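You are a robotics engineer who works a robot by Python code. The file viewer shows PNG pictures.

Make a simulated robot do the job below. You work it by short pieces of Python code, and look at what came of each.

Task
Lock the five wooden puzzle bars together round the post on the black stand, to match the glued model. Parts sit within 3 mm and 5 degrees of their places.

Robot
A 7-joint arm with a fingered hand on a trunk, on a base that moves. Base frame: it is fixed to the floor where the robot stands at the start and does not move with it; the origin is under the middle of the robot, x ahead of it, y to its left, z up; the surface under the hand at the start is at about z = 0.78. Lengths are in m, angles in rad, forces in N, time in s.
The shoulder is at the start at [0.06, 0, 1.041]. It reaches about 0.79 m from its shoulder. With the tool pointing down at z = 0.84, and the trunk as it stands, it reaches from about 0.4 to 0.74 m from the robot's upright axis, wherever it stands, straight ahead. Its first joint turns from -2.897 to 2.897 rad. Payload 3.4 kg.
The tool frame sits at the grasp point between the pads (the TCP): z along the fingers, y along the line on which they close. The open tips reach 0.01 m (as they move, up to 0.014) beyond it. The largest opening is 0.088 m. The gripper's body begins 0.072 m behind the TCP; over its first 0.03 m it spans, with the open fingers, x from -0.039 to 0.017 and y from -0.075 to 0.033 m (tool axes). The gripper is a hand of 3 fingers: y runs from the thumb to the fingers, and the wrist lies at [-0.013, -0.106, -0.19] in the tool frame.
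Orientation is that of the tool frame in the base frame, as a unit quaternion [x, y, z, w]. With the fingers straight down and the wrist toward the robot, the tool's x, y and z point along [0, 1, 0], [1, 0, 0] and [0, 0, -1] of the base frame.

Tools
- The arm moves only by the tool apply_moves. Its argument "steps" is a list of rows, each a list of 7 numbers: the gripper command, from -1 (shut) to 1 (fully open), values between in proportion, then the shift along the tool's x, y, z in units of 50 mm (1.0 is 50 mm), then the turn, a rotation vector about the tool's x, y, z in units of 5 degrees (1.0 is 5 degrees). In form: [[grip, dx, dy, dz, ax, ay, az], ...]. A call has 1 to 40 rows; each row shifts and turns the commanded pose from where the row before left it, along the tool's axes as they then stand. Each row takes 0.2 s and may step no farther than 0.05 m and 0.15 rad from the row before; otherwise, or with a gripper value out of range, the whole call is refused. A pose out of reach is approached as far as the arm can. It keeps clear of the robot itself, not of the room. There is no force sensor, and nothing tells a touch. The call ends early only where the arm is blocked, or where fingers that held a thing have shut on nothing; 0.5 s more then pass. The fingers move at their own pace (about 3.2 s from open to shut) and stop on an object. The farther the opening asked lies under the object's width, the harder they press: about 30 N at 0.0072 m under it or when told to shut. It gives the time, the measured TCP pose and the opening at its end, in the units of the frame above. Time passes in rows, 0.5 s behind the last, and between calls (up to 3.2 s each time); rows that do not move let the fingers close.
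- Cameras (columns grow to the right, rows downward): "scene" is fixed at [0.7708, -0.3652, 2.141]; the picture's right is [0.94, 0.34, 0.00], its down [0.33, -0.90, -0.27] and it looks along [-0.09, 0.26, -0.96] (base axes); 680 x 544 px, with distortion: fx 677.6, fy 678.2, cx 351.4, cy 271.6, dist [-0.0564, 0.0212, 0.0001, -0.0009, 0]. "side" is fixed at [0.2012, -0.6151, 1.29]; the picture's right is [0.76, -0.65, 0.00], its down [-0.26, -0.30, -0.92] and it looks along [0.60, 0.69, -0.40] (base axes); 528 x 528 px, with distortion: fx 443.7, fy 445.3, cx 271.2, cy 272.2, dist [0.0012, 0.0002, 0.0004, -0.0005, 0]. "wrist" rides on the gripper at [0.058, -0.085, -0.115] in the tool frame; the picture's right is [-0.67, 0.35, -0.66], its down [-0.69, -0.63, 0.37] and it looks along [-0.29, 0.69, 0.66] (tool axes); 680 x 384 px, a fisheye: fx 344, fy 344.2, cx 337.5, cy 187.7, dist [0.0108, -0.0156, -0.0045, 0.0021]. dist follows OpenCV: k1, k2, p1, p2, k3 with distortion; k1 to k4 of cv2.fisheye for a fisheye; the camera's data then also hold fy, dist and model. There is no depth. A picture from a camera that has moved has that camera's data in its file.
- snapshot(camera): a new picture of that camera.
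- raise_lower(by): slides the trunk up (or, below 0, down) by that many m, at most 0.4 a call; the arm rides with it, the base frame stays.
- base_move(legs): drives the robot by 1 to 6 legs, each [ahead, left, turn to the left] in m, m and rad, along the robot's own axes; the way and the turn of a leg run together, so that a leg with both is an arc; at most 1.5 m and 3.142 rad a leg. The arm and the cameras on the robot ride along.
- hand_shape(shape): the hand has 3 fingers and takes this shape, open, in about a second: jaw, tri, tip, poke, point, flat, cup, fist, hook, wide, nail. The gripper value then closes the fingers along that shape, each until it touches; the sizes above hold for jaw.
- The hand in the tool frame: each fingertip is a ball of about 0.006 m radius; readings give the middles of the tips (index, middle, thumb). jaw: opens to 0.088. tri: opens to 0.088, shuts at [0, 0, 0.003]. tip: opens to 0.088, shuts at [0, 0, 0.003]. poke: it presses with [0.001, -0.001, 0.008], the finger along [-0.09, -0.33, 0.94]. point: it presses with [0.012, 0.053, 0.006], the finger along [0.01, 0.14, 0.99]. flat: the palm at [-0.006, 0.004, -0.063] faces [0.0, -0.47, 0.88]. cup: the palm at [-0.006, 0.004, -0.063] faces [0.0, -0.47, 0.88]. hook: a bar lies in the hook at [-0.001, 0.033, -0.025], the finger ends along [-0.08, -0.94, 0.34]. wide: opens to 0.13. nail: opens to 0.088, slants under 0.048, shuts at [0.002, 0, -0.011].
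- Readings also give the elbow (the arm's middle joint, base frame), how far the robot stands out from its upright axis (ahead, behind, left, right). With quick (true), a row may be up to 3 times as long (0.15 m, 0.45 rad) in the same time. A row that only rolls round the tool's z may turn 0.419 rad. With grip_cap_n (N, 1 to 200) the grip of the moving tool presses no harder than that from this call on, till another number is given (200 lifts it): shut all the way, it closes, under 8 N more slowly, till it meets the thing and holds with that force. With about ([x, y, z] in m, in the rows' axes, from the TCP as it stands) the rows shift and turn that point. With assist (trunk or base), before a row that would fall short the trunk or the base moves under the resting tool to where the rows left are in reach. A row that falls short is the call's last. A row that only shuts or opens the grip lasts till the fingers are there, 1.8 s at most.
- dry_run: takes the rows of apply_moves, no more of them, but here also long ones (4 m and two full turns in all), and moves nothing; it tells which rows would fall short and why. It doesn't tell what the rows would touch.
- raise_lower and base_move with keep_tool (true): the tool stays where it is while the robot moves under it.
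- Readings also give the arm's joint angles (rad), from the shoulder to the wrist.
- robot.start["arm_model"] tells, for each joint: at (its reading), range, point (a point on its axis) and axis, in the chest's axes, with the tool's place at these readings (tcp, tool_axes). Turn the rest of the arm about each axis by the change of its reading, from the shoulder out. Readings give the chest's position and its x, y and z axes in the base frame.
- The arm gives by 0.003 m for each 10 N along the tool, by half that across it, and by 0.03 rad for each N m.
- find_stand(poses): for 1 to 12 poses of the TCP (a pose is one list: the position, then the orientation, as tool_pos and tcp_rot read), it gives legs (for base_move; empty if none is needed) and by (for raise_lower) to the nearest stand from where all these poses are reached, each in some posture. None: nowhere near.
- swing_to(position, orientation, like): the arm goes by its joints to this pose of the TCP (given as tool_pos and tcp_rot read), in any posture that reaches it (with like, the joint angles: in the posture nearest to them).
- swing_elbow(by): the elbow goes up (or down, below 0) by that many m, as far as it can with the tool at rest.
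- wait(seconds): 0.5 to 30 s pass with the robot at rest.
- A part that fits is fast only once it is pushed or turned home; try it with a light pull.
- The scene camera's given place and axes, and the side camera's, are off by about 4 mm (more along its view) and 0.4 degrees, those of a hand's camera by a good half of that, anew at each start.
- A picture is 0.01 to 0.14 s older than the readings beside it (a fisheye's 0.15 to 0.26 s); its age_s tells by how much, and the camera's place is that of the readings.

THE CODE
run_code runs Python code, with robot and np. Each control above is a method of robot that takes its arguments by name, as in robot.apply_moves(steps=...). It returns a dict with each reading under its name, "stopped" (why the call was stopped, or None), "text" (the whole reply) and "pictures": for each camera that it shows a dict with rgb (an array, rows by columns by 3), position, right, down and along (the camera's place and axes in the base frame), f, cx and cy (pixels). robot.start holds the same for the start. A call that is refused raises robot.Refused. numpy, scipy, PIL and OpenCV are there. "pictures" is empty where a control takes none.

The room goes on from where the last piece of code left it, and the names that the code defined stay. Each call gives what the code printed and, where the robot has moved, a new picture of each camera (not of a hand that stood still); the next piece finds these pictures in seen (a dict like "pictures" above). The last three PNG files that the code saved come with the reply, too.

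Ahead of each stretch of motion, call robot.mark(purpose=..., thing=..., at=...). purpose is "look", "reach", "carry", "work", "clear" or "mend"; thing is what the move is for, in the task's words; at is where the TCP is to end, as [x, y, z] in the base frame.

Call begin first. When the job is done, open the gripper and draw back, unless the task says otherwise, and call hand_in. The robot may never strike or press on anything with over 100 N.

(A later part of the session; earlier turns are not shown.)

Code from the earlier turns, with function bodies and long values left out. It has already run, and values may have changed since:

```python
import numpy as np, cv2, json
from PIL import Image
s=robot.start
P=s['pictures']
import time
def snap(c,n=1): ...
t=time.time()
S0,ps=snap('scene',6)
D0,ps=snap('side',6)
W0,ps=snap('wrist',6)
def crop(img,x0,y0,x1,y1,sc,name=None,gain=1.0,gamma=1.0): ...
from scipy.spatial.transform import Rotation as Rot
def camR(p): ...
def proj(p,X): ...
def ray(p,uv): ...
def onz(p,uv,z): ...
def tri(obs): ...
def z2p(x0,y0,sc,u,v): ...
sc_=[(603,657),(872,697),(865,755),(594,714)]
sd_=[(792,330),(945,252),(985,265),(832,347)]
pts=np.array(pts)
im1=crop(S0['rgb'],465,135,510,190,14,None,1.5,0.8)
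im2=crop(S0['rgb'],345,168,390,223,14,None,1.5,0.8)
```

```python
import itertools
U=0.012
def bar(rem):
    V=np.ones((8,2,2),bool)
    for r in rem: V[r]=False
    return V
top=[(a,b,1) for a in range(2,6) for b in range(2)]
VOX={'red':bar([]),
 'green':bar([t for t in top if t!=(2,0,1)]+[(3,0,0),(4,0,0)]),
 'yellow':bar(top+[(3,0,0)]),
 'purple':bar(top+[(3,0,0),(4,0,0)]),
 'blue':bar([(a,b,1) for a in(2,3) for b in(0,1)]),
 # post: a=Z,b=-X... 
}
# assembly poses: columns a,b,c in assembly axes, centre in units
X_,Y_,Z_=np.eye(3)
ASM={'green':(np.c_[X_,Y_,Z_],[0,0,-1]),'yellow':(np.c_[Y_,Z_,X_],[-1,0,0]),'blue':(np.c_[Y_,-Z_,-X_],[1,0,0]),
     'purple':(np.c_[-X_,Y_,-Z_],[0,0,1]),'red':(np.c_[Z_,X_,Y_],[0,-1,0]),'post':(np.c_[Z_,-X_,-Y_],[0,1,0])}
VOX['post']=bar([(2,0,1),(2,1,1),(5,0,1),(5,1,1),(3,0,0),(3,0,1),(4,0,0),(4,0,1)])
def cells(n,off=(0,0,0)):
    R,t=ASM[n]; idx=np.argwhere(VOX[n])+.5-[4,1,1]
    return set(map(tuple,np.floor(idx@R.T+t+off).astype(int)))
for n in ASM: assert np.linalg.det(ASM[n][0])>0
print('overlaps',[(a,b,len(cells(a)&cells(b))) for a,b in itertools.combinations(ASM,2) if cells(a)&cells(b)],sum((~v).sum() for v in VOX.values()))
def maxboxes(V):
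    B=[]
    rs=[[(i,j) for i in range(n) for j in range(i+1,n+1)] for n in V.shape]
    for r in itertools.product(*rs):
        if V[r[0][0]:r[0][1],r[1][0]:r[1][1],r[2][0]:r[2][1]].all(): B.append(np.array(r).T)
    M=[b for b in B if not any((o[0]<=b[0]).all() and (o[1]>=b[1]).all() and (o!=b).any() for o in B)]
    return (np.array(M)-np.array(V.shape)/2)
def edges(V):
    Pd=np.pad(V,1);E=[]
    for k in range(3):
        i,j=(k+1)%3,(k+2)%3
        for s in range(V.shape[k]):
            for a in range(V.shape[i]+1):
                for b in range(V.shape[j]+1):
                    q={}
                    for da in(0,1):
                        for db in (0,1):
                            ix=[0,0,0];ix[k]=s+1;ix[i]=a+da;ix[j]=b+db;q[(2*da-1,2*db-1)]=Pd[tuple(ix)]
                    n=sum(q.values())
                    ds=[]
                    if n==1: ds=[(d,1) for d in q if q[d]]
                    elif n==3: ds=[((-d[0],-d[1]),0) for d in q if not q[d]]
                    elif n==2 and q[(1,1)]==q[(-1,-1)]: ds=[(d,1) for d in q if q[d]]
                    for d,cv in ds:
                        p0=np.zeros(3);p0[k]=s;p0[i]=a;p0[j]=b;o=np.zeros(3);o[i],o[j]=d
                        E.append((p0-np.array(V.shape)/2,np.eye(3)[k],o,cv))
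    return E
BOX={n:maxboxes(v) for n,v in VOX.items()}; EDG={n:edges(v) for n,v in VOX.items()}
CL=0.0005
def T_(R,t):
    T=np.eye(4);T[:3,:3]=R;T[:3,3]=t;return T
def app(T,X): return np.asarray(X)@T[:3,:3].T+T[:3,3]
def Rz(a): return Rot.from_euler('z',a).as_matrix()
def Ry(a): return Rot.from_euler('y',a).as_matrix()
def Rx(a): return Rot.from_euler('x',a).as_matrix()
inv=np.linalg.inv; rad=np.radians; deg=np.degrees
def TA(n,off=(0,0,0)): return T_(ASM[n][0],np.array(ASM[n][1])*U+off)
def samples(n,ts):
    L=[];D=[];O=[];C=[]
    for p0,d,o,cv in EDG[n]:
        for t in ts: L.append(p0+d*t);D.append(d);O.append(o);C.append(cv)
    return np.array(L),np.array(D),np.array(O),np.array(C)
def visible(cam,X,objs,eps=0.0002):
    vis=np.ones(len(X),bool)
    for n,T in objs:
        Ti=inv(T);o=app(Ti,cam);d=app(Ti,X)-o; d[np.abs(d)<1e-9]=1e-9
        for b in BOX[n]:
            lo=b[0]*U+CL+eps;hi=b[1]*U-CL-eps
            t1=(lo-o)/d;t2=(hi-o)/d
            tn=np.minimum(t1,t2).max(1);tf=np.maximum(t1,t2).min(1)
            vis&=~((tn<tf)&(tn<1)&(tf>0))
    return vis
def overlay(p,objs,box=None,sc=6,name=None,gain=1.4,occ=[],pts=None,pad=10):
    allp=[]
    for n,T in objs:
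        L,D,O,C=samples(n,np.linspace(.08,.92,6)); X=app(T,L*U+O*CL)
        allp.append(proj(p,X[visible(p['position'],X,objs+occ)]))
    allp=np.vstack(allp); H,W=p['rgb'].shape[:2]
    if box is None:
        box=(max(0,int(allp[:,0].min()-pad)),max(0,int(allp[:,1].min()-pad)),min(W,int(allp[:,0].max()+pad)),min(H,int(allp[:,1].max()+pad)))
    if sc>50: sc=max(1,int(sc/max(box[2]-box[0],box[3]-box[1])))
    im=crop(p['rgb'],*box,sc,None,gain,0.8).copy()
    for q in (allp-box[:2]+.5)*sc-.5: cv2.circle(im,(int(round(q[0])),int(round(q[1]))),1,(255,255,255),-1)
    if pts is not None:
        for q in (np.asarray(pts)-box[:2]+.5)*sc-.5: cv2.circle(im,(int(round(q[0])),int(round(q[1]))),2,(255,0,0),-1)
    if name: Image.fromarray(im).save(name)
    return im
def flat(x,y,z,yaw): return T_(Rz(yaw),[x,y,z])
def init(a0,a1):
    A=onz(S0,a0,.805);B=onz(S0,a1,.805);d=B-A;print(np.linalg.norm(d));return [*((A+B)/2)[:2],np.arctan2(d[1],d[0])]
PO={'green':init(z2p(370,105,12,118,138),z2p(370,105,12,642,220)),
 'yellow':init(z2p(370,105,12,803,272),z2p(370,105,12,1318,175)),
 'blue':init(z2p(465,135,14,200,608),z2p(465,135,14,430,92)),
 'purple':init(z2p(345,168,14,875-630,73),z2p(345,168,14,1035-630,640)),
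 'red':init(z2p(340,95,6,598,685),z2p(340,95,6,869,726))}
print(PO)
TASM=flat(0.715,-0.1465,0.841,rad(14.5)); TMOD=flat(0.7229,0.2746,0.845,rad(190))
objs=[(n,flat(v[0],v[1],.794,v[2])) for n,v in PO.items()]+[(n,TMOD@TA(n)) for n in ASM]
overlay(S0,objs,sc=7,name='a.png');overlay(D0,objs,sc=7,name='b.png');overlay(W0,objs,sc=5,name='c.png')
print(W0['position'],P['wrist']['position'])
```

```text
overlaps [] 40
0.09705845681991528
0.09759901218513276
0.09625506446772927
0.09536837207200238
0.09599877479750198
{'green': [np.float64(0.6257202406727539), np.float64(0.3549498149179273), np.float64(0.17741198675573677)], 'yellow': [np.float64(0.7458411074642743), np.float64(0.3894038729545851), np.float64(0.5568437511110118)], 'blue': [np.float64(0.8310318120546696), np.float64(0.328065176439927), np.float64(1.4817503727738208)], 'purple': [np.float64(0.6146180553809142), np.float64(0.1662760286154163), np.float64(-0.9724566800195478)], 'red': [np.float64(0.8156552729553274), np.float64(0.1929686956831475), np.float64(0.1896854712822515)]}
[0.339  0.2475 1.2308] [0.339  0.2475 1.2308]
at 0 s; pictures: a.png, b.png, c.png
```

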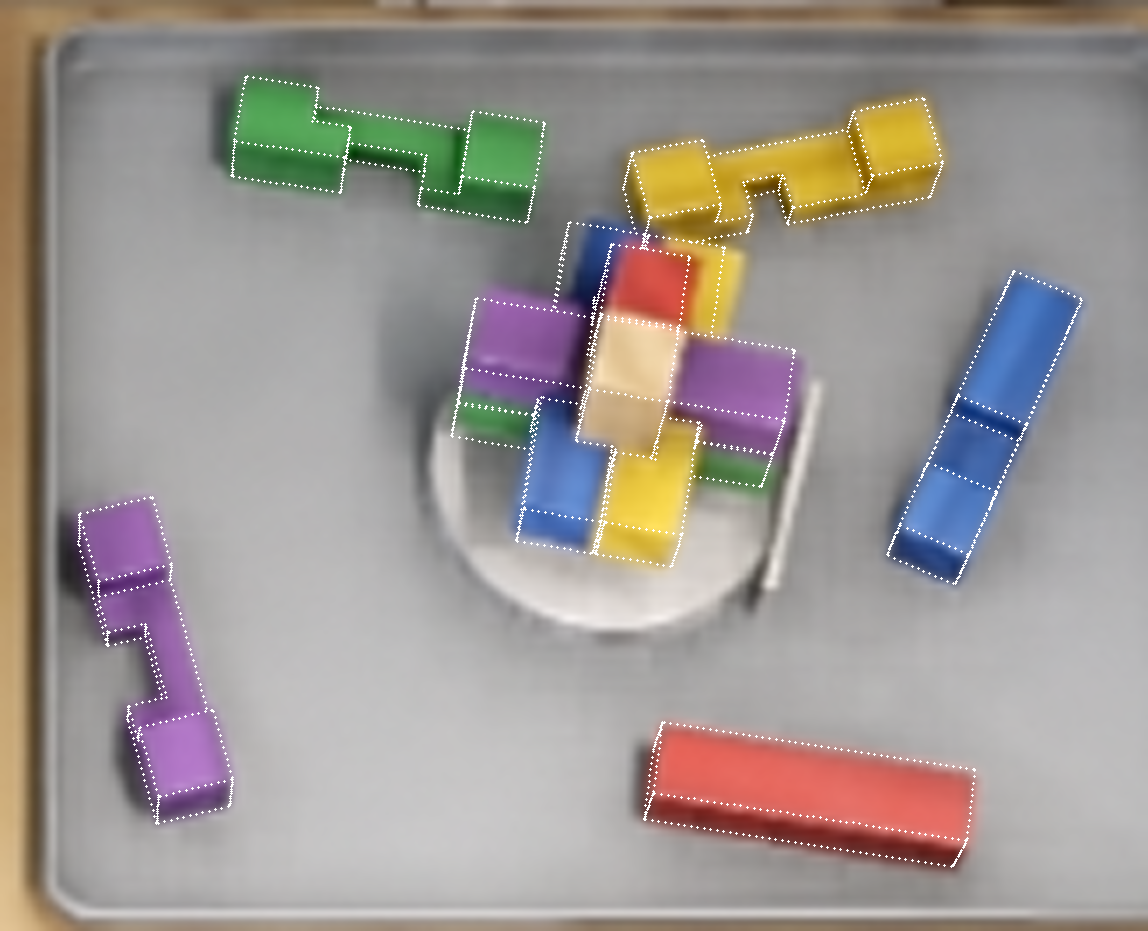

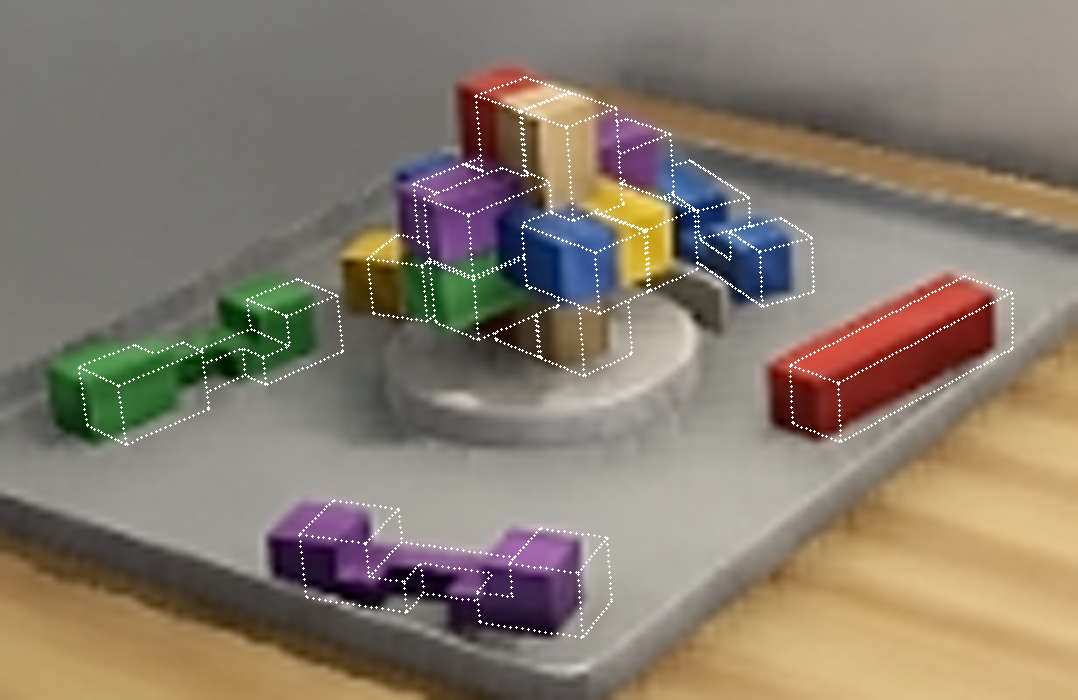

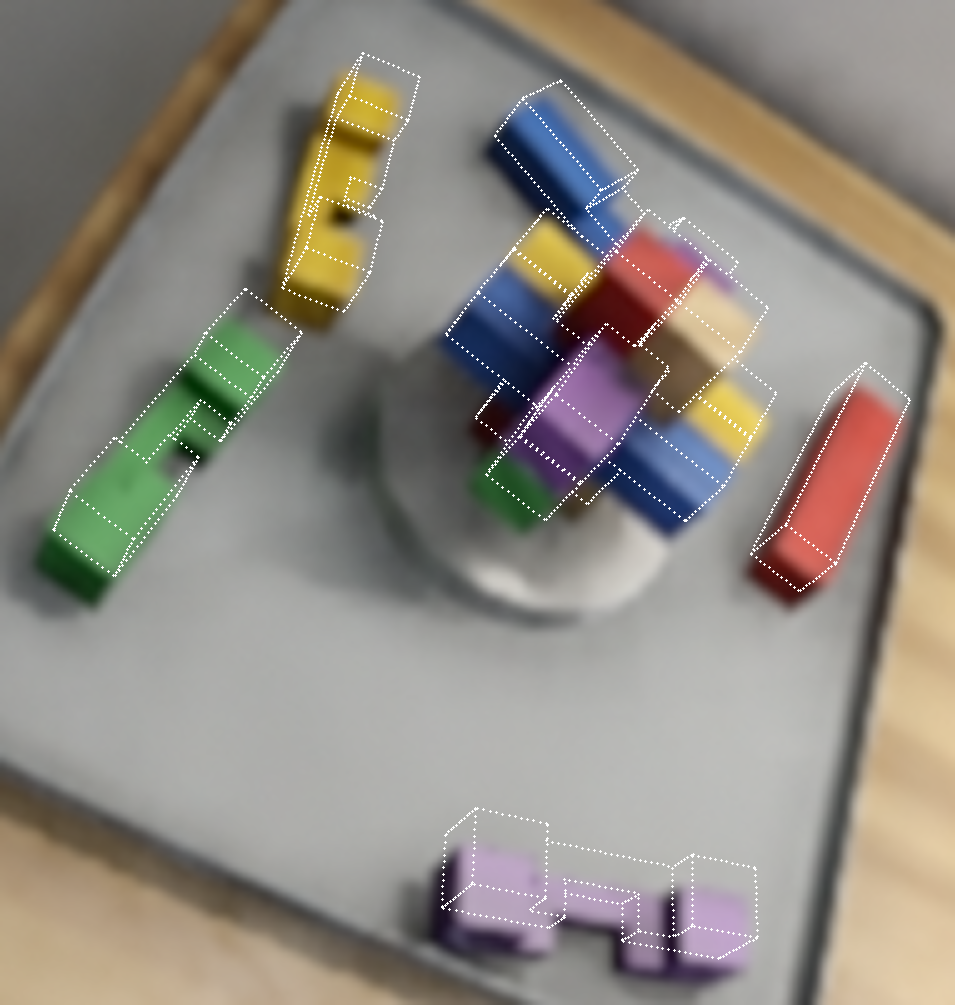

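```python
from scipy.ndimage import map_coordinates, gaussian_filter
def dT(v): return T_(Rot.from_rotvec(v[3:6]).as_matrix(),v[:3])
def vT(T): return np.r_[T[:3,3],Rot.from_matrix(T[:3,:3]).as_rotvec()]
def camT(p): return T_(camR(p).T,p['position'])
def withT(p,T):
    q=dict(p);q['position']=T[:3,3];q['right'],q['down'],q['along']=T[:3,0],T[:3,1],T[:3,2];return q
PAR={};PRI={}
def addp(n,v,s): PAR[n]=np.array(v,float);PRI[n]=(np.array(v,float),np.ones(len(v))*np.array(s,float))
addp('scene',np.zeros(6),[.004,.004,.008,.007,.007,.007]);addp('side',np.zeros(6),[.004,.004,.008,.007,.007,.007]);addp('wrist',np.zeros(6),[.002,.002,.004,.004,.004,.004])
for n,v in PO.items(): addp(n,v,[.05,.05,.3])
addp('ztray',[.794],[.004]);addp('asm',[.715,-.1465,.841,rad(14.5)],[.05,.05,.05,.3]);addp('mod',[.725,.2746,.845,rad(188)],[.05,.05,.05,.3])
for c in('scene','side','wrist'): addp('bias'+c,[0.],[.5])
addp('cl',[.0005],[.001]);addp('U',[.012],[.00002])
def lying(n): return lambda P:flat(P[n][0],P[n][1],P['ztray'][0],P[n][2])
def inasm(n,k='asm'): return lambda P:flat(*P[k])@TA(n)
class View:
    def __init__(s,pic,cam,objs,noise=None,mask=None,w=1.):
        s.pic=pic;s.cam=cam;s.objs=objs;s.noise=noise;s.mask=mask;s.w=w;s.T0=camT(pic)
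        s.img=gaussian_filter(pic['rgb'].astype(np.float32),(.5,.5,0))
    def p(s,P=None):
        P=P or PAR
        T=s.T0@dT(P[s.cam])
        if s.noise: T=s.tool@dT(P[s.noise])@inv(s.tool)@T
        return withT(s.pic,T)
    def O(s,P=None): return [(n,f(P or PAR)) for n,f in s.objs]
    def search(s,rng):
        p=s.p();ob=s.O();s.m=[];H,W=s.img.shape[:2]
        dense=[]
        for n,T in ob:
            L,D,O,C=samples(n,np.linspace(.03,.97,16));X=app(T,L*U+O*CL);v=visible(p['position'],X,ob);dense.append(proj(p,X[v]))
        for n,T in ob:
            k=int(np.clip(U/np.linalg.norm(T[:3,3]-p['position'])*p['f']/4,2,5))
            L,D,O,C=samples(n,(np.arange(k)+.5)/k*.8+.1);X=app(T,L*U+O*CL);v=visible(p['position'],X,ob)
            uv=proj(p,X);v&=(uv[:,0]>3)&(uv[:,0]<W-4)&(uv[:,1]>3)&(uv[:,1]<H-4)&((X-p['position'])@p['along']>0.02)
            if s.mask is not None: v[v]&=~s.mask[uv[v,1].round().astype(int),uv[v,0].round().astype(int)]
            L,D,O,C,X,uv=L[v],D[v],O[v],C[v],X[v],uv[v]
            if len(L)==0: s.m.append(None);continue
            t=proj(p,X+D@T[:3,:3].T*1e-4)-uv;t/=np.linalg.norm(t,axis=1,keepdims=True);nr=np.c_[-t[:,1],t[:,0]]
            # silhouette side
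            o=app(inv(T),p['position'])-(L*U+O*CL);front=((-O*o)>0).sum(1);sil=(front==1)&(C==1)
            inn=np.sign(((proj(p,X+O@T[:3,:3].T*1e-4)-uv)*nr).sum(1));nr=nr*-np.where(inn==0,1,inn)[:,None]
            ds=np.arange(-rng-.25,rng+.26,.25)
            def at(d):
                r=0
                for e in(-.7,0,.7):
                    q=uv[:,None]+nr[:,None]*d[None,:,None]+t[:,None]*e
                    r=r+np.stack([map_coordinates(s.img[...,c],[q[...,1],q[...,0]],order=1,mode='nearest') for c in range(3)],-1)/3
                return r
            g=np.linalg.norm(at(ds+.6)-at(ds-.6),axis=-1)
            pk=(g[:,1:-1]>=g[:,:-2])&(g[:,1:-1]>=g[:,2:])
            sc=g[:,1:-1]*pk*np.exp(-.5*(ds[1:-1]/(rng*.8))**2);i=sc.argmax(1)+1;r=np.arange(len(i))
            a,b,c=g[r,i-1],g[r,i],g[r,i+1];d=ds[i]+.25*np.clip(.5*(a-c)/np.minimum(a-2*b+c,-1e-6),-.5,.5)
            ok=(sc.max(1)>0)&(b>(4 if s.cam=='wrist' else 7))
            w=np.clip(b/(14 if s.cam=='wrist' else 28),0,1)
            s.m.append(dict(L=L[ok],O=O[ok],n=nr[ok],q=(uv+nr*d[:,None])[ok],w=w[ok],sil=sil[ok]) if ok.any() else None)
    def res(s,P):
        p=s.p(P);R=[np.zeros(0)]
        for (n,f),m in zip(s.objs,s.m):
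            if m is None: continue
            uv=proj(p,app(f(P),m['L']*P['U'][0]+m['O']*P['cl'][0]))
            R.append((((uv-m['q'])*m['n']).sum(1)+m['sil']*P['bias'+s.cam][0]))
        return np.concatenate(R)
    def wts(s): return np.concatenate([np.zeros(0)]+[m['w'] for m in s.m if m is not None])*s.w
    def show(s,name=None,sc=1100,only=None,**k):
        ob=s.O()
        if only is not None: return overlay(s.p(),[ob[i] for i in only],sc=sc,name=name,occ=ob,**k)
        return overlay(s.p(),ob,sc=sc,name=name,**k)
class Rec(dict):
    def __getitem__(s,k): s.used.add(k);return dict.__getitem__(s,k)
def solve(views,free,rngs=(3,2,1.5,1.2),extra=[],verbose=True):
    idx={};o=0
    for n in free: idx[n]=slice(o,o+len(PAR[n]));o+=len(PAR[n])
    for rng in rngs:
        for v in views: v.search(rng)
        for it in range(3):
            Hh=np.zeros((o,o));g=np.zeros(o)
            for v in list(views)+list(extra):
                Pr=Rec(PAR);Pr.used=set();r=v.res(Pr)
                if len(r)==0: continue
                J=np.zeros((len(r),o))
                for n in free:
                    if n in Pr.used:
                        for k in range(len(PAR[n])):
                            Q=dict(PAR);Q[n]=PAR[n].copy();Q[n][k]+=1e-6;J[:,idx[n].start+k]=(v.res(Q)-r)/1e-6
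                w=v.wts()**2/(1+(r/max(.45,rng*.3,getattr(v,'rob',0)))**2)/.7**2
                Hh+=J.T@(J*w[:,None]);g+=J.T@(w*r)
            for n in free:
                m,sg=PRI[n];Hh[idx[n],idx[n]]+=np.diag(1/sg**2);g[idx[n]]+=(PAR[n]-m)/sg**2
            dx=-np.linalg.solve(Hh,g)
            for n in free: PAR[n]=PAR[n]+dx[idx[n]]
    sd=np.sqrt(np.diag(inv(Hh)))
    if verbose:
        print('res',[(v.cam,len(v.res(PAR)),round(float(np.median(np.abs(v.res(PAR)))),2)) for v in views])
        for n in free:
            if verbose is True or n in verbose: print(n,PAR[n],'+-',sd[idx[n]])
class Pts:
    rob=3
    def __init__(s,obs,w=1): s.obs=obs;s.w=w
    def res(s,P): return np.concatenate([proj(v.p(P),f(P))-uv for v,f,uv in s.obs])
    def wts(s): return np.ones(2*len(s.obs))*s.w
tray=[(n,lying(n)) for n in PO]; model=[(n,inasm(n,'mod')) for n in ASM]; post=[('post',inasm('post'))]
vS=View(S0,'scene',tray+model+post);vD=View(D0,'side',tray+model+post);vW=View(W0,'wrist',tray+model)
def corner(f,c): return lambda P:app(f(P),np.array(c)*[.0475,.0115,.0115])
ex=Pts([(vW,corner(lying('green'),(-1,-1,-1)),z2p(125,45,9,190,1040)),(vW,corner(lying('yellow'),(1,1,1)),z2p(125,45,9,635,65)),(vW,corner(lying('red'),(-1,-1,-1)),z2p(100,30,5,927,655)),(vW,corner(lying('purple'),(-1,1,1)),z2p(100,30,5,595,888)),
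 (vD,corner(lying('green'),(-1,-1,-1)),z2p(115,245,10,155,613)),(vD,corner(lying('red'),(-1,-1,-1)),z2p(115,245,10,1190,607)),(vD,corner(inasm('post'),(1,1,1)),z2p(275,310,12,447,218)),
 (vS,corner(lying('green'),(-1,-1,-1)),z2p(370,105,12,105,255)),(vS,corner(lying('yellow'),(1,1,1)),z2p(370,105,12,1298,113)),(vS,corner(lying('red'),(-1,-1,-1)),z2p(340,95,6,587,741)),(vS,corner(lying('purple'),(-1,1,1)),z2p(345,168,14,945-630,52)),(vS,corner(inasm('post'),(1,1,1)),z2p(325,315,12,388,305))])
solve([],['scene','side','wrist'],rngs=(3,),extra=[ex],verbose=False)
G0=['scene','side','wrist',*PO,'ztray','asm','mod','biasscene','biasside','biaswrist']
t=time.time();solve([vS,vD,vW],G0,rngs=(3,2,2,1.5,1.2));print(time.time()-t)
vW.show('a.png');vD.show('b.png',only=range(11))
Image.fromarray(np.hstack([vD.show(only=[11],box=(285,312,335,382),sc=12),vS.show(only=[11],box=(340,310,390,380),sc=12)])).save('c.png')
```

```text
res [('scene', 830, 0.18), ('side', 685, 0.15), ('wrist', 637, 0.27)]
scene [-0.0001 -0.0001  0.0047  0.0015 -0.0082 -0.0039] +- [0.0031 0.0029 0.0032 0.0021 0.0023 0.0028]
side [-0.0001  0.001   0.0019 -0.0027 -0.0008 -0.0034] +- [0.0027 0.0024 0.003  0.0017 0.0028 0.0018]
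wrist [ 0.0003 -0.0002 -0.0001 -0.0019 -0.0006  0.0023] +- [0.0017 0.0018 0.0027 0.0024 0.0024 0.0021]
green [0.6121 0.3507 0.1794] +- [0.0027 0.0023 0.0054]
yellow [0.7316 0.3858 0.5639] +- [0.0027 0.0025 0.0061]
blue [0.8173 0.3247 1.4859] +- [0.0027 0.0026 0.0063]
purple [ 0.6019  0.1632 -0.9604] +- [0.0025 0.0022 0.0053]
red [0.8029 0.1895 0.1802] +- [0.0026 0.0025 0.0059]
ztray [0.7949] +- [0.0021]
asm [ 0.706  -0.1507  0.8433  0.2252] +- [0.0024 0.0023 0.0022 0.0169]
mod [0.7119 0.272  0.8472 3.2375] +- [0.0026 0.0023 0.0021 0.0039]
biasscene [0.1346] +- [0.0423]
biasside [0.106] +- [0.0471]
biaswrist [0.0449] +- [0.0532]
3.051203966140747
at 0 s; pictures: a.png, b.png, c.png
```

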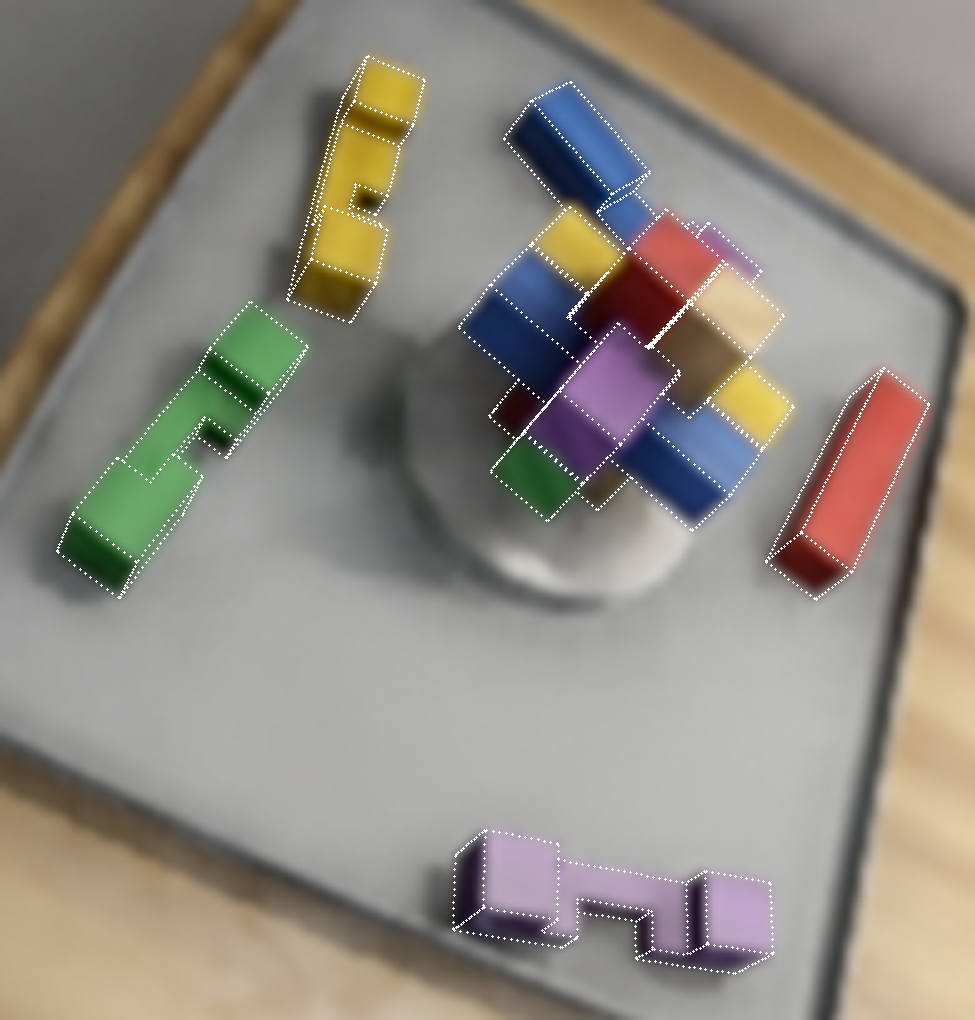

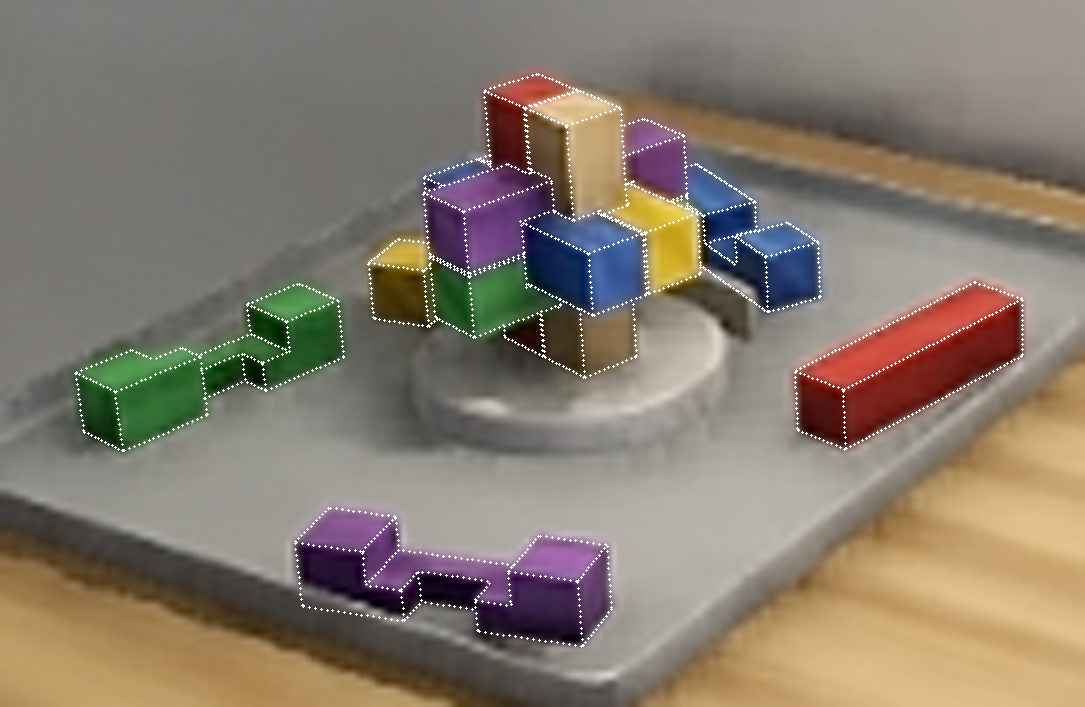

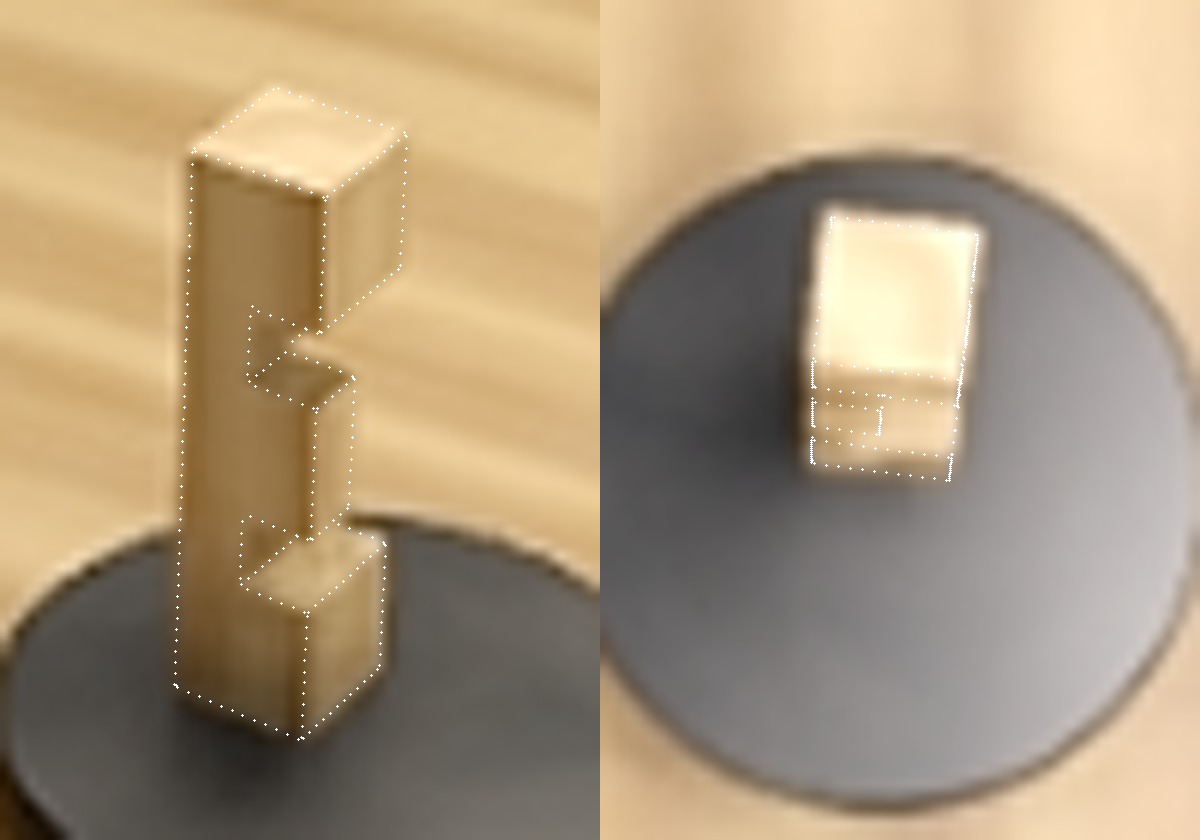

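```python
import copy
SAVE=copy.deepcopy(PAR)
PRI['U']=(np.array([.012]),np.array([.001]))
solve([vS,vD,vW],G0+['cl','U'],rngs=(1.5,1.2),verbose=['cl','U','biasscene','biasside','biaswrist','asm','ztray'])
PAR.update(copy.deepcopy(SAVE))
pS,pD,pW=vS.p(),vD.p(),vW.p()
for n,o in [('table corner',[(pS,np.array([285,102.])),(pD,np.array([37,343.])),(pW,np.array([46,284.]))]),
            ('tray corner',[(pS,z2p(340,95,6,88,812)),(pD,z2p(95,240,6,612,600)),(pW,z2p(100,30,5,920,1138))])]:
    print(n,tri(o))
for n,uv,z in [('table FL',(285,102),.78),('table F bottom',(272,543),.78),('table BL',(542,102),.78),('tray',(352.5,104),.795),('tray',(514,104),.795),('tray',(523.5,231.5),.795),('tray',(352,232),.795),('stand l',(335.5,350),.796),('stand r',(390.5,350),.796),('stand t',(363,322.5),.796),('stand b',(363,376.5),.796),('card',(462.3,155),.81),('card',(456,185),.81)]:
    X=onz(pS,np.array(uv,float),z); print(n,X, 'u,v',X[:2]@[.94,.341],X[:2]@[-.341,.94])
def toolT(r): return T_(Rot.from_quat(r['tcp_rot']).as_matrix(),r['tool_pos'])
T0=toolT(s)
def onx(p,uv,x,T):
    Ti=inv(T);o=app(Ti,p['position']);d=Ti[:3,:3]@ray(p,uv);return o+d*(x-o[0])/d[0]
for n,uv,x in [('thumb tip',(258,1070),0),('thumb ip',(265,980),0),('thumb mcp',(285,840),.003),('thumb base',(303,670),.005),('mid tip',(760,1015),-.009),('mid dip',(770,952),-.01),('mid pip',(745,845),-.012),('mid mcp',(595,700),-.015),
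  ('idx tip',(725,995),.005),('idx dip',(697,945),.007),('idx pip',(648,858),.009),('flange',(165,510),-.013),('palm',(450,710),-.006)]:
    print(n,onx(pD,z2p(0,60,8,*uv),x,T0))
tips=app(T0,np.array(s['fingertips']))
overlay(pD,vD.O(),box=(0,60,130,210),sc=6,name='a.png',pts=proj(pD,tips))
overlay(pW,vW.O()+[('post',flat(*PAR['asm'])@TA('post'))],box=(0,0,680,384),sc=2,name='b.png',pts=proj(pW,tips))
AM=s['arm_model'];Q0=np.array(AM['at']);QR=np.array(AM['range']);AP=np.array(AM['point']);AX=np.array(AM['axis']);AX/=np.linalg.norm(AX,axis=1,keepdims=True)
Rt=np.array(AM['tool_axes']).T;u_,_,v_=np.linalg.svd(Rt);M0=T_(u_@v_,AM['tcp'])
KK=[np.array([[0,-a[2],a[1]],[a[2],0,-a[0]],[-a[1],a[0],0]]) for a in AX]
def fk(q,jac=False):
    T=np.eye(4);ps=[];ax=[]
    for i in range(7):
        ps.append(T[:3,:3]@AP[i]+T[:3,3]);ax.append(T[:3,:3]@AX[i]);a=q[i]-Q0[i]
        R=np.eye(3)+np.sin(a)*KK[i]+(1-np.cos(a))*KK[i]@KK[i];T=T@T_(R,AP[i]-R@AP[i])
    T=T@M0
    if jac:
        ps=np.array(ps);ax=np.array(ax);return T,np.vstack([np.cross(ax,T[:3,3]-ps).T,ax.T]),ps
    return T
def chestT(r): 
    u_,_,v_=np.linalg.svd(np.array(r['chest axes']).T);return T_(u_@v_,r['chest position'])
print(chestT(s)@fk(s['joint angles']));print(T0);print(inv(T0)@camT(W0))
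r=robot.snapshot(camera='wrist');print(r['text'])
```

```text
res [('scene', 837, 0.17), ('side', 687, 0.15), ('wrist', 637, 0.25)]
ztray [0.7941] +- [0.0024]
asm [ 0.7063 -0.1513  0.8429  0.2189] +- [0.0025 0.0024 0.0023 0.016 ]
biasscene [-0.1426] +- [0.0634]
biasside [-0.1893] +- [0.069]
biaswrist [-0.3221] +- [0.0829]
cl [-0.] +- [0.0001]
U [0.012] +- [0.0001]
table corner (array([0.3497, 0.3174, 0.7761]), [array([0.5, 0.8]), array([-1.4, -0.2]), array([ 0.3, -0.6])])
tray corner (array([0.6021, 0.0816, 0.7934]), [array([-0. , -0.8]), array([0.8, 0. ]), array([-0.2,  0.7])])
table FL [0.3491 0.317  0.78  ] u,v 0.43626488474722175 0.1789692788297728
table F bottom [ 0.6713 -0.5539  0.78  ] u,v 0.4421740519731998 -0.7496174526594876
table BL [0.8932 0.5179 0.78  ] u,v 1.0161939014408412 0.18226495671265633
tray [0.4968 0.3563 0.795 ] u,v 0.5884888035795237 0.16550860592128702
tray [0.8343 0.4813 0.795 ] u,v 0.9483688388688832 0.1678717508139676
tray [0.9376 0.1991 0.795 ] u,v 0.9492651897284674 -0.1326258438663387
tray [0.6001 0.0735 0.795 ] u,v 0.5891256641576992 -0.13552411973803025
stand l [ 0.6555 -0.1712  0.796 ] u,v 0.5577695965975911 -0.38449279819684395
stand r [ 0.7584 -0.1334  0.796 ] u,v 0.6673843781254643 -0.383968487504521
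stand t [ 0.6878 -0.0999  0.796 ] u,v 0.6124700647408269 -0.3284252051807317
stand b [ 0.725  -0.2018  0.796 ] u,v 0.6126914863685909 -0.4368848625478907
card [0.7636 0.3143 0.81  ] u,v 0.8249802939380443 0.035084219063421775
card [0.7721 0.2433 0.81  ] u,v 0.8087312631500468 -0.034596067772262214
thumb tip [ 0.     -0.0496  0.0016]
thumb ip [ 0.     -0.0448 -0.0163]
thumb mcp [ 0.003  -0.0351 -0.0429]
thumb base [ 0.005  -0.0249 -0.0754]
mid tip [-0.009   0.0503  0.0029]
mid dip [-0.01    0.0542 -0.0106]
mid pip [-0.012   0.0517 -0.0343]
mid mcp [-0.015   0.0246 -0.0673]
idx tip [0.005  0.0481 0.0005]
idx dip [ 0.007   0.0445 -0.0107]
idx pip [ 0.009   0.0377 -0.0302]
flange [-0.013  -0.0479 -0.1085]
palm [-0.006  -0.0015 -0.0666]
[[-0.0006  1.      0.0003  0.4252]
 [ 1.      0.0006  0.0004  0.1886]
 [ 0.0004  0.0003 -1.      1.1162]
 [ 0.      0.      0.      1.    ]]
[[-0.      1.     -0.0014  0.4253]
 [ 1.     -0.     -0.0014  0.1895]
 [-0.0014 -0.0014 -1.      1.1159]
 [ 0.      0.      0.      1.    ]]
[[-0.67   -0.6864 -0.2827  0.0578]
 [ 0.3492 -0.6275  0.6959 -0.0865]
 [-0.6551  0.3676  0.6601 -0.1149]
 [ 0.      0.      0.      1.    ]]
taken
at 0 s; pictures: a.png, b.png
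```

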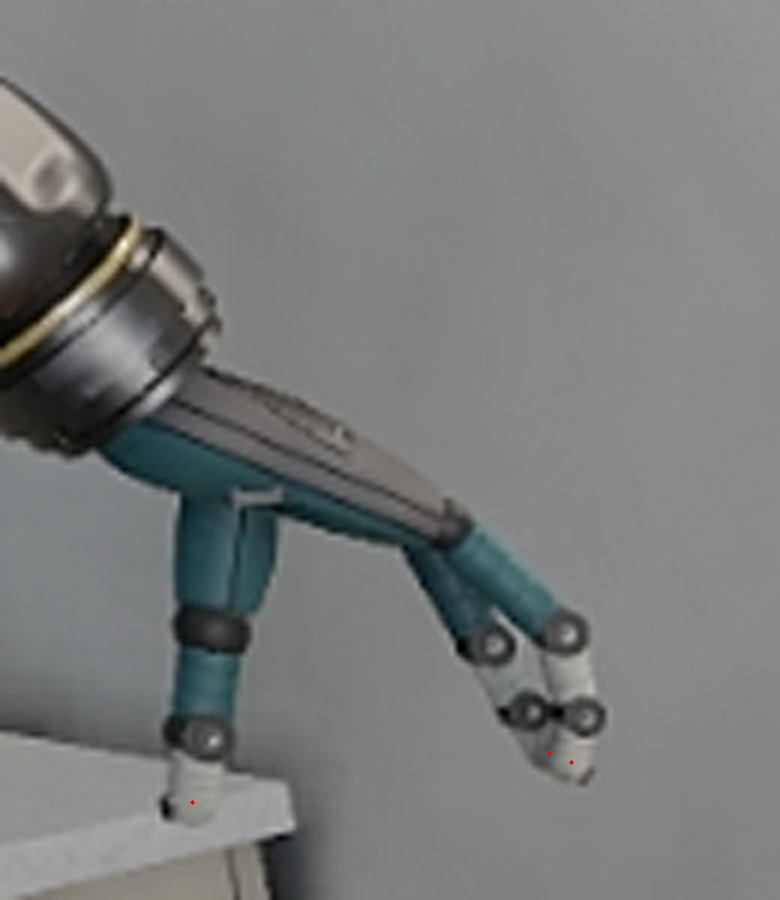

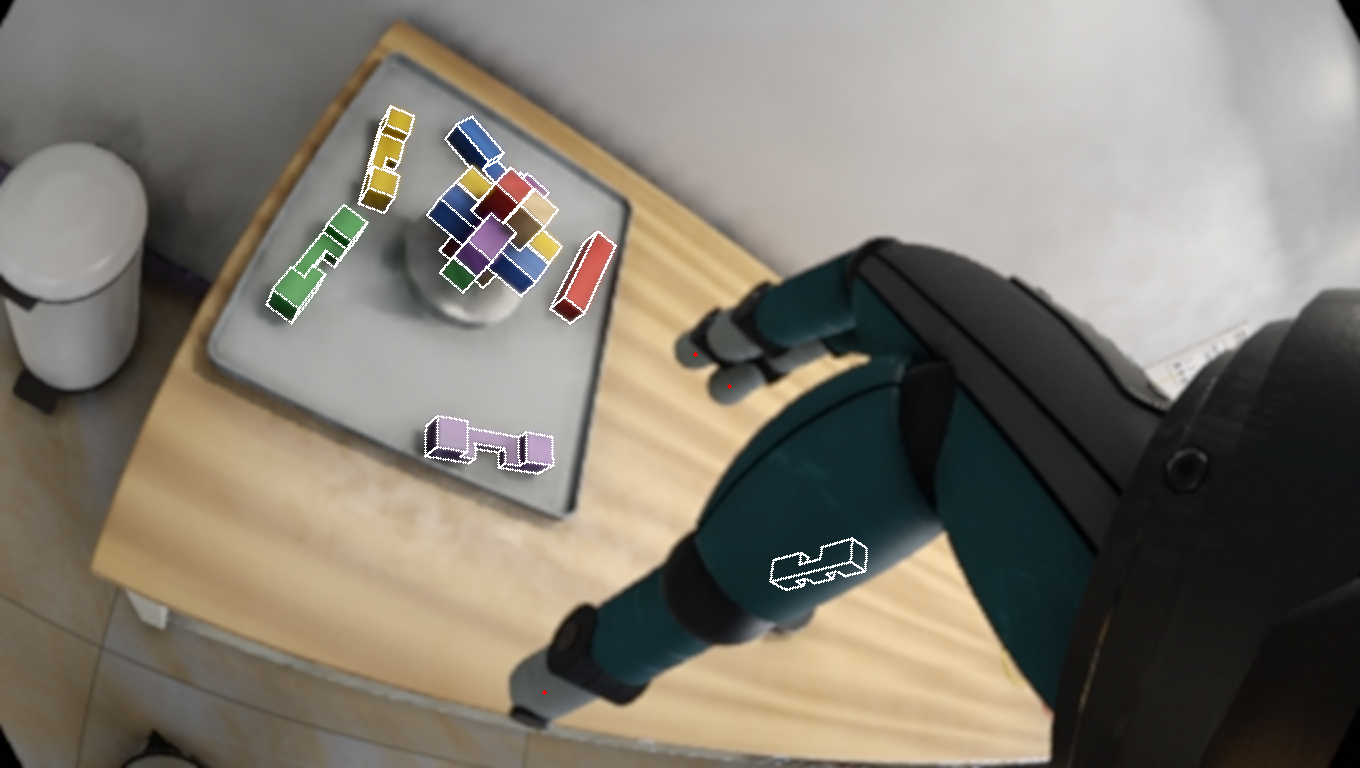

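```python
TT=flat(0,0,0,rad(20.2))
def hand(g=.024):
    h=g/2+.006;k=(h-.018)/.032
    mp=.038+k*.014;md=.028+k*.026;ip=.032+k*.006;idd=.026+k*.019
    C=[((0,-h,.002),(0,-.027-k*.018,-.014),.0068),((0,-.027-k*.018,-.014),(.003,-.032-k*.003,-.042),.009),((.003,-.032-k*.003,-.046),(.005,-.025,-.075),.0135),
       ((-.009,h,.003),(-.010,md,-.008),.0062),((-.010,md,-.008),(-.012,mp,-.029),.0072),((-.012,mp,-.029),(-.015,.0246,-.067),.0085),
       ((.005,h,.003),(.007,idd,-.008),.0062),((.007,idd,-.008),(.009,ip,-.028),.0072),((.009,ip,-.028),(.010,.02,-.066),.0085),
       ((-.014,.022,-.069),(-.016,-.045,-.102),.012),((.009,.02,-.069),(.004,-.045,-.102),.012),
       ((-.013,-.06,-.125),(-.013,-.106,-.19),.041),((.058,-.085,-.115),(.02,-.08,-.135),.02)]
    Pn=[];Rr=[]
    for a,b,r in C:
        n=int(np.linalg.norm(np.subtract(a,b))/r*2.5)+2
        Pn+=list(np.linspace(a,b,n));Rr+=[r]*n
    for t in np.arange(0,6.28,.3):
        Pn.append(np.array([-.013,-.048,-.110])+.031*(np.cos(t)*X_+np.sin(t)*np.array([0,.8,-.6])));Rr.append(.005)
    return np.array(Pn),np.array(Rr)
def sdbox(X,lo,hi):
    d=np.maximum(lo-X,X-hi);return np.linalg.norm(np.maximum(d,0),axis=1)+np.minimum(d.max(1),0)
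def sdcyl(X,c,r,zt):
    d=np.c_[np.linalg.norm(X[:,:2]-c[:2],axis=1)-r,X[:,2]-zt];return np.linalg.norm(np.maximum(d,0),axis=1)+np.minimum(d.max(1),0)
def sdobj(X,n,T):
    L=app(inv(T),X);return np.min([sdbox(L,b[0]*U,b[1]*U) for b in BOX[n]],0)
def clear(T,g=.036,obs=[],held=None,k=3):
    Pn,Rr=hand(g)
    if held is not None:
        L=samples(held[0],[0,.5,1])[0];Pn=np.vstack([Pn,app(held[1],L*U)]);Rr=np.r_[Rr,np.zeros(len(L))]
    X=app(T,Pn);Xt=app(inv(TT),X);o={}
    o['table']=sdbox(Xt,[.438,-1.3,.75],[1.02,.18,.78]);o['wall']=1.02-Xt[:,0]
    o['rim']=np.min([sdbox(Xt,*b) for b in[([.587,-.139,.7],[.593,.165,.796]),([.945,-.139,.7],[.951,.165,.796]),([.587,-.139,.7],[.951,-.133,.796]),([.587,.159,.7],[.951,.165,.796])]],0)
    o['card']=sdbox(X,[.76,.24,.7],[.775,.317,.812])
    o['model']=np.min([sdobj(X,n,flat(*PAR['mod'])@TA(n)) for n in ASM]+[sdcyl(X,PAR['mod'],.056,.80)],0)
    o['stand']=sdcyl(X,PAR['asm'],.055,PAR['asm'][2]-.048);o['post']=sdobj(X,'post',flat(*PAR['asm'])@TA('post'))
    for n,Tn in obs:o[n]=sdobj(X,n,Tn)
    r=sorted([(round(float((v-Rr).min()*1000)),n) for n,v in o.items()]);return r[:k]
def grasp(end,ys,phi,pos=.036,c=0.,flip=1):
    # tool pose in bar frame. end=+-1 along a; tool y=ys*b; lean outward by phi; flip=-1: from the -c side
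    z=np.array([-end*np.sin(rad(phi)),0,-flip*np.cos(rad(phi))]);y=np.array([0,ys,0.]);R=np.c_[np.cross(y,z),y,z]
    return T_(R,np.array([end*pos,0,c])-R@[-.0015,0,.003])
def ik(Tc,q,it=60):
    q=q.copy();mid=QR.mean(1);hr=(QR[:,1]-QR[:,0])/2
    for i in range(it):
        T,J,ps=fk(q,True);e=np.r_[Tc[:3,3]-T[:3,3],.3*Rot.from_matrix(Tc[:3,:3]@T[:3,:3].T).as_rotvec()];J[3:]*=.3
        Jp=J.T@inv(J@J.T+1e-4*np.eye(6));dq=Jp@e
        if i<it-12: dq+=(np.eye(7)-Jp@J)@(-.5*((q-mid)/hr)**3)
        q=np.clip(q+dq*min(1,.4/max(np.abs(dq).max(),1e-9)),QR[:,0],QR[:,1])
    return q,np.linalg.norm(e)
def chest(u,v,dz=0,yaw=0): return TT@flat(u,v,1.041+dz,yaw)
def reach(T,C,q=Q0):
    q,e=ik(inv(C)@T,q);return (round(float(np.min(np.minimum(q-QR[:,0],QR[:,1]-q))),2) if e<1e-3 else -round(float(e),3)),q
def Ly(n): return lying(n)(PAR)
def As(n,off=(0,0,0)): return flat(*PAR['asm'])@TA(n,off)
def rep(tag,T,obs=[],vs=(-.45,-.35,-.25,-.15,-.05,.05),g=.036):
    print(tag,clear(T,g,obs),'w',app(inv(TT)@T,[-.013,-.106,-.19]).round(2),[reach(T,chest(.18,v))[0] for v in vs])
def oth(n): return [(m,Ly(m)) for m in PO if m!=n]
t=time.time()
for a in[(-1,1,10),(-1,-1,15),(1,1,5),(1,-1,10)]:
    G=grasp(*a);rep(f'green {a} pick',Ly('green')@G,oth('green'));rep('    place',As('green')@G)
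for a in[(-1,-1,35),(-1,-1,50),(-1,-1,60)]:
    G=grasp(*a);rep(f'yellow {a} pick',Ly('yellow')@G);rep('    place',As('yellow')@G,[('green',As('green'))],g=.03)
for a in[(-1,-1,0),(-1,-1,20),(-1,-1,0,0),(1,-1,0,.015),(1,-1,0,.03)]:
    G=grasp(*a,c=.003);rep(f'blue {a} pick',Ly('blue')@G)
for a in[(-1,1,45),(1,1,45),(-1,-1,45),(1,-1,45)]:
    G=grasp(*a,c=.002);rep(f'purple {a} pick',Ly('purple')@G,oth('purple'))
    G=grasp(*a,flip=-1);rep('    place',As('purple')@G,[(n,As(n)) for n in('green','yellow','blue')])
for a in[(-1,1,45),(-1,-1,45),(-1,1,30)]:
    G=grasp(*a);rep(f'red {a} pick',Ly('red')@G)
print(time.time()-t)
```

```text
green (-1, 1, 10) pick [(2, 'rim'), (8, 'table'), (60, 'model')] w [0.62 0.02 0.99] [-0.051, 0.87, 1.06, 0.82, 0.67, 0.64]
    place [(10, 'post'), (29, 'stand'), (44, 'table')] w [ 0.54 -0.48  1.02] [0.27, 0.38, 0.36, 0.25, 0.09, -0.08]
green (-1, -1, 15) pick [(4, 'rim'), (7, 'table'), (69, 'model')] w [0.62 0.24 0.98] [-0.201, -0.116, -0.047, 0.52, 0.77, 0.84]
    place [(16, 'post'), (28, 'stand'), (43, 'table')] w [ 0.53 -0.27  1.01] [0.45, 0.27, 0.22, 0.32, 0.53, 0.86]
green (1, 1, 5) pick [(-9, 'model'), (8, 'table'), (12, 'rim')] w [0.74 0.   0.99] [-0.104, -0.041, 0.62, 0.91, 0.97, 0.96]
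    place [(9, 'post'), (29, 'stand'), (44, 'table')] w [ 0.66 -0.5   1.02] [0.83, 0.95, 0.78, 0.05, -0.069, -0.118]
green (1, -1, 10) pick [(8, 'table'), (10, 'model'), (15, 'rim')] w [0.77 0.21 0.99] [-0.253, -0.184, -0.128, -0.07, -0.022, 0.45]
    place [(19, 'post'), (29, 'stand'), (44, 'table')] w [ 0.68 -0.29  1.02] [0.71, 0.89, 0.94, 1.05, 1.04, 0.73]
yellow (-1, -1, 35) pick [(-6, 'model'), (4, 'table'), (23, 'rim')] w [0.64 0.18 0.95] [-0.176, -0.1, -0.03, 0.56, 0.61, 0.71]
    place [(4, 'stand'), (13, 'green'), (16, 'table')] w [ 0.73 -0.56  0.95] [0.37, 0.18, -0.069, -0.092, -0.137, -0.194]
yellow (-1, -1, 50) pick [(-7, 'model'), (3, 'table'), (23, 'rim')] w [0.61 0.17 0.91] [-0.164, -0.084, -0.002, 0.38, -0.022, -0.004]
    place [(6, 'stand'), (14, 'green'), (16, 'table')] w [ 0.69 -0.59  0.95] [0.56, 0.34, -0.003, -0.084, -0.133, -0.194]
yellow (-1, -1, 60) pick [(-10, 'model'), (2, 'table'), (17, 'rim')] w [0.59 0.17 0.88] [-0.163, -0.089, 0.0, 0.01, -0.057, -0.063]
    place [(7, 'stand'), (15, 'green'), (16, 'table')] w [ 0.66 -0.6   0.95] [0.69, 0.47, 0.15, -0.068, -0.123, -0.188]
blue (-1, -1, 0) pick [(1, 'card'), (2, 'model'), (12, 'table')] w [0.76 0.02 0.99] [-0.134, -0.062, -0.021, 0.76, 0.94, 0.97]
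blue (-1, -1, 20) pick [(-9, 'model'), (0, 'card'), (9, 'table')] w [ 0.74 -0.03  0.98] [-0.091, -0.021, 0.83, 0.99, 1.06, 1.03]
blue (-1, -1, 0, 0) pick [(8, 'card'), (10, 'model'), (12, 'table')] w [0.78 0.06 0.99] [-0.169, -0.1, -0.051, -0.003, 0.79, 0.9]
blue (1, -1, 0, 0.015) pick [(12, 'table'), (19, 'model'), (21, 'card')] w [0.78 0.07 0.99] [-0.183, -0.115, -0.064, -0.018, 0.67, 0.84]
blue (1, -1, 0, 0.03) pick [(12, 'table'), (19, 'rim'), (30, 'model')] w [0.79 0.08 0.99] [-0.197, -0.13, -0.064, -0.029, 0.5, 0.75]
purple (-1, 1, 45) pick [(-6, 'rim'), (6, 'table'), (56, 'model')] w [0.48 0.08 0.94] [-0.018, 0.95, 0.8, 0.45, 0.21, 0.1]
    place [(3, 'blue'), (8, 'green'), (13, 'post')] w [ 0.78 -0.51  0.98] [0.33, 0.1, -0.098, -0.124, -0.157, -0.2]
purple (1, 1, 45) pick [(5, 'table'), (8, 'rim'), (74, 'post')] w [ 0.56 -0.26  0.93] [0.69, 0.51, 0.19, 0.23, 0.19, 0.11]
    place [(2, 'yellow'), (8, 'green'), (12, 'post')] w [ 0.43 -0.47  1.  ] [-0.085, -0.005, 0.17, 0.12, 0.05, -0.022]
purple (-1, -1, 45) pick [(-7, 'rim'), (5, 'table'), (35, 'green')] w [0.68 0.15 0.93] [-0.356, -0.295, -0.188, -0.059, -0.007, 0.09]
    place [(2, 'blue'), (8, 'green'), (19, 'post')] w [ 0.79 -0.3   1.  ] [-0.04, 0.12, 0.24, 0.23, -0.031, -0.077]
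purple (1, -1, 45) pick [(5, 'rim'), (6, 'table'), (75, 'red')] w [ 0.77 -0.19  0.94] [-0.027, 0.18, 0.18, 0.13, 0.02, -0.109]
    place [(3, 'yellow'), (8, 'green'), (17, 'post')] w [ 0.44 -0.26  0.98] [0.22, -0.243, -0.039, 0.02, 0.25, 0.59]
red (-1, 1, 45) pick [(3, 'model'), (4, 'table'), (7, 'rim')] w [ 0.64 -0.18  0.94] [0.97, 0.96, 0.8, 0.77, 0.86, -0.012]
red (-1, -1, 45) pick [(-9, 'model'), (2, 'rim'), (3, 'table')] w [0.66 0.04 0.92] [-0.08, -0.008, 0.39, 0.45, 0.48, -0.012]
red (-1, 1, 30) pick [(5, 'model'), (5, 'table'), (8, 'rim')] w [ 0.68 -0.18  0.97] [0.89, 0.98, 0.94, 0.83, 0.82, 0.01]
2.3673079013824463
at 0 s; pictures: none, as the robot has not moved
```

```python
LOG=[s]
def pr(r):
    LOG.append(r)
    for k in('stopped','t','tool_pos','tcp_rot','finger_gap','fingertips','joint angles','robot x, y, heading','chest position'): print(k,r.get(k),end=' | ')
    print()
end=app(TT@flat(.178,-.04,0,0),s['tool_pos'])
robot.mark(purpose='reach',thing='green puzzle bar',at=[round(float(x),3) for x in end])
r=robot.base_move(legs=[[0.183,-0.008,rad(20.2)]]);pr(r);print(r['text'])
print(app(inv(TT),r['chest position']))
```

```text
stopped None | t 1.8 | tool_pos [0.5104, 0.3463, 1.1159] | tcp_rot [0.572, 0.82, 0.0, 0.001] | finger_gap 0.0877 | fingertips [[0.0052, 0.0494, 0.0028], [-0.0087, 0.0506, 0.0032], [0.0, -0.0499, 0.0013]] | joint angles [-0.536, -0.127, 0.054, 1.799, -0.417, 0.953, 0.745] | robot x, y, heading [0.1734, 0.018, 0.355] | chest position [0.176, 0.0239, 1.0403] | 
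t: 1.8
tool_pos: [0.5104, 0.3463, 1.1159]
tcp_rot: [0.572, 0.82, 0.0, 0.001]
finger_gap: 0.0877
shape: jaw
fingertips: [[0.0052, 0.0494, 0.0028], [-0.0087, 0.0506, 0.0032], [0.0, -0.0499, 0.0013]]
joint angles: [-0.536, -0.127, 0.054, 1.799, -0.417, 0.953, 0.745]
elbow: [0.2308, 0.0425, 1.3023]
trunk travel left (down, up): [-0.514, 0.076]
robot x, y, heading: [0.1734, 0.018, 0.355]
stands out: [0.489, 0.274, 0.281, 0.267]
chest position: [0.176, 0.0239, 1.0403]
chest axes: [[0.9383, 0.3459, 0.0004], [-0.3459, 0.9383, -0.0008], [-0.0006, 0.0006, 1.0]]
[ 0.1734 -0.0383  1.0403]
at 2 s; pictures: scene, wrist, side
```

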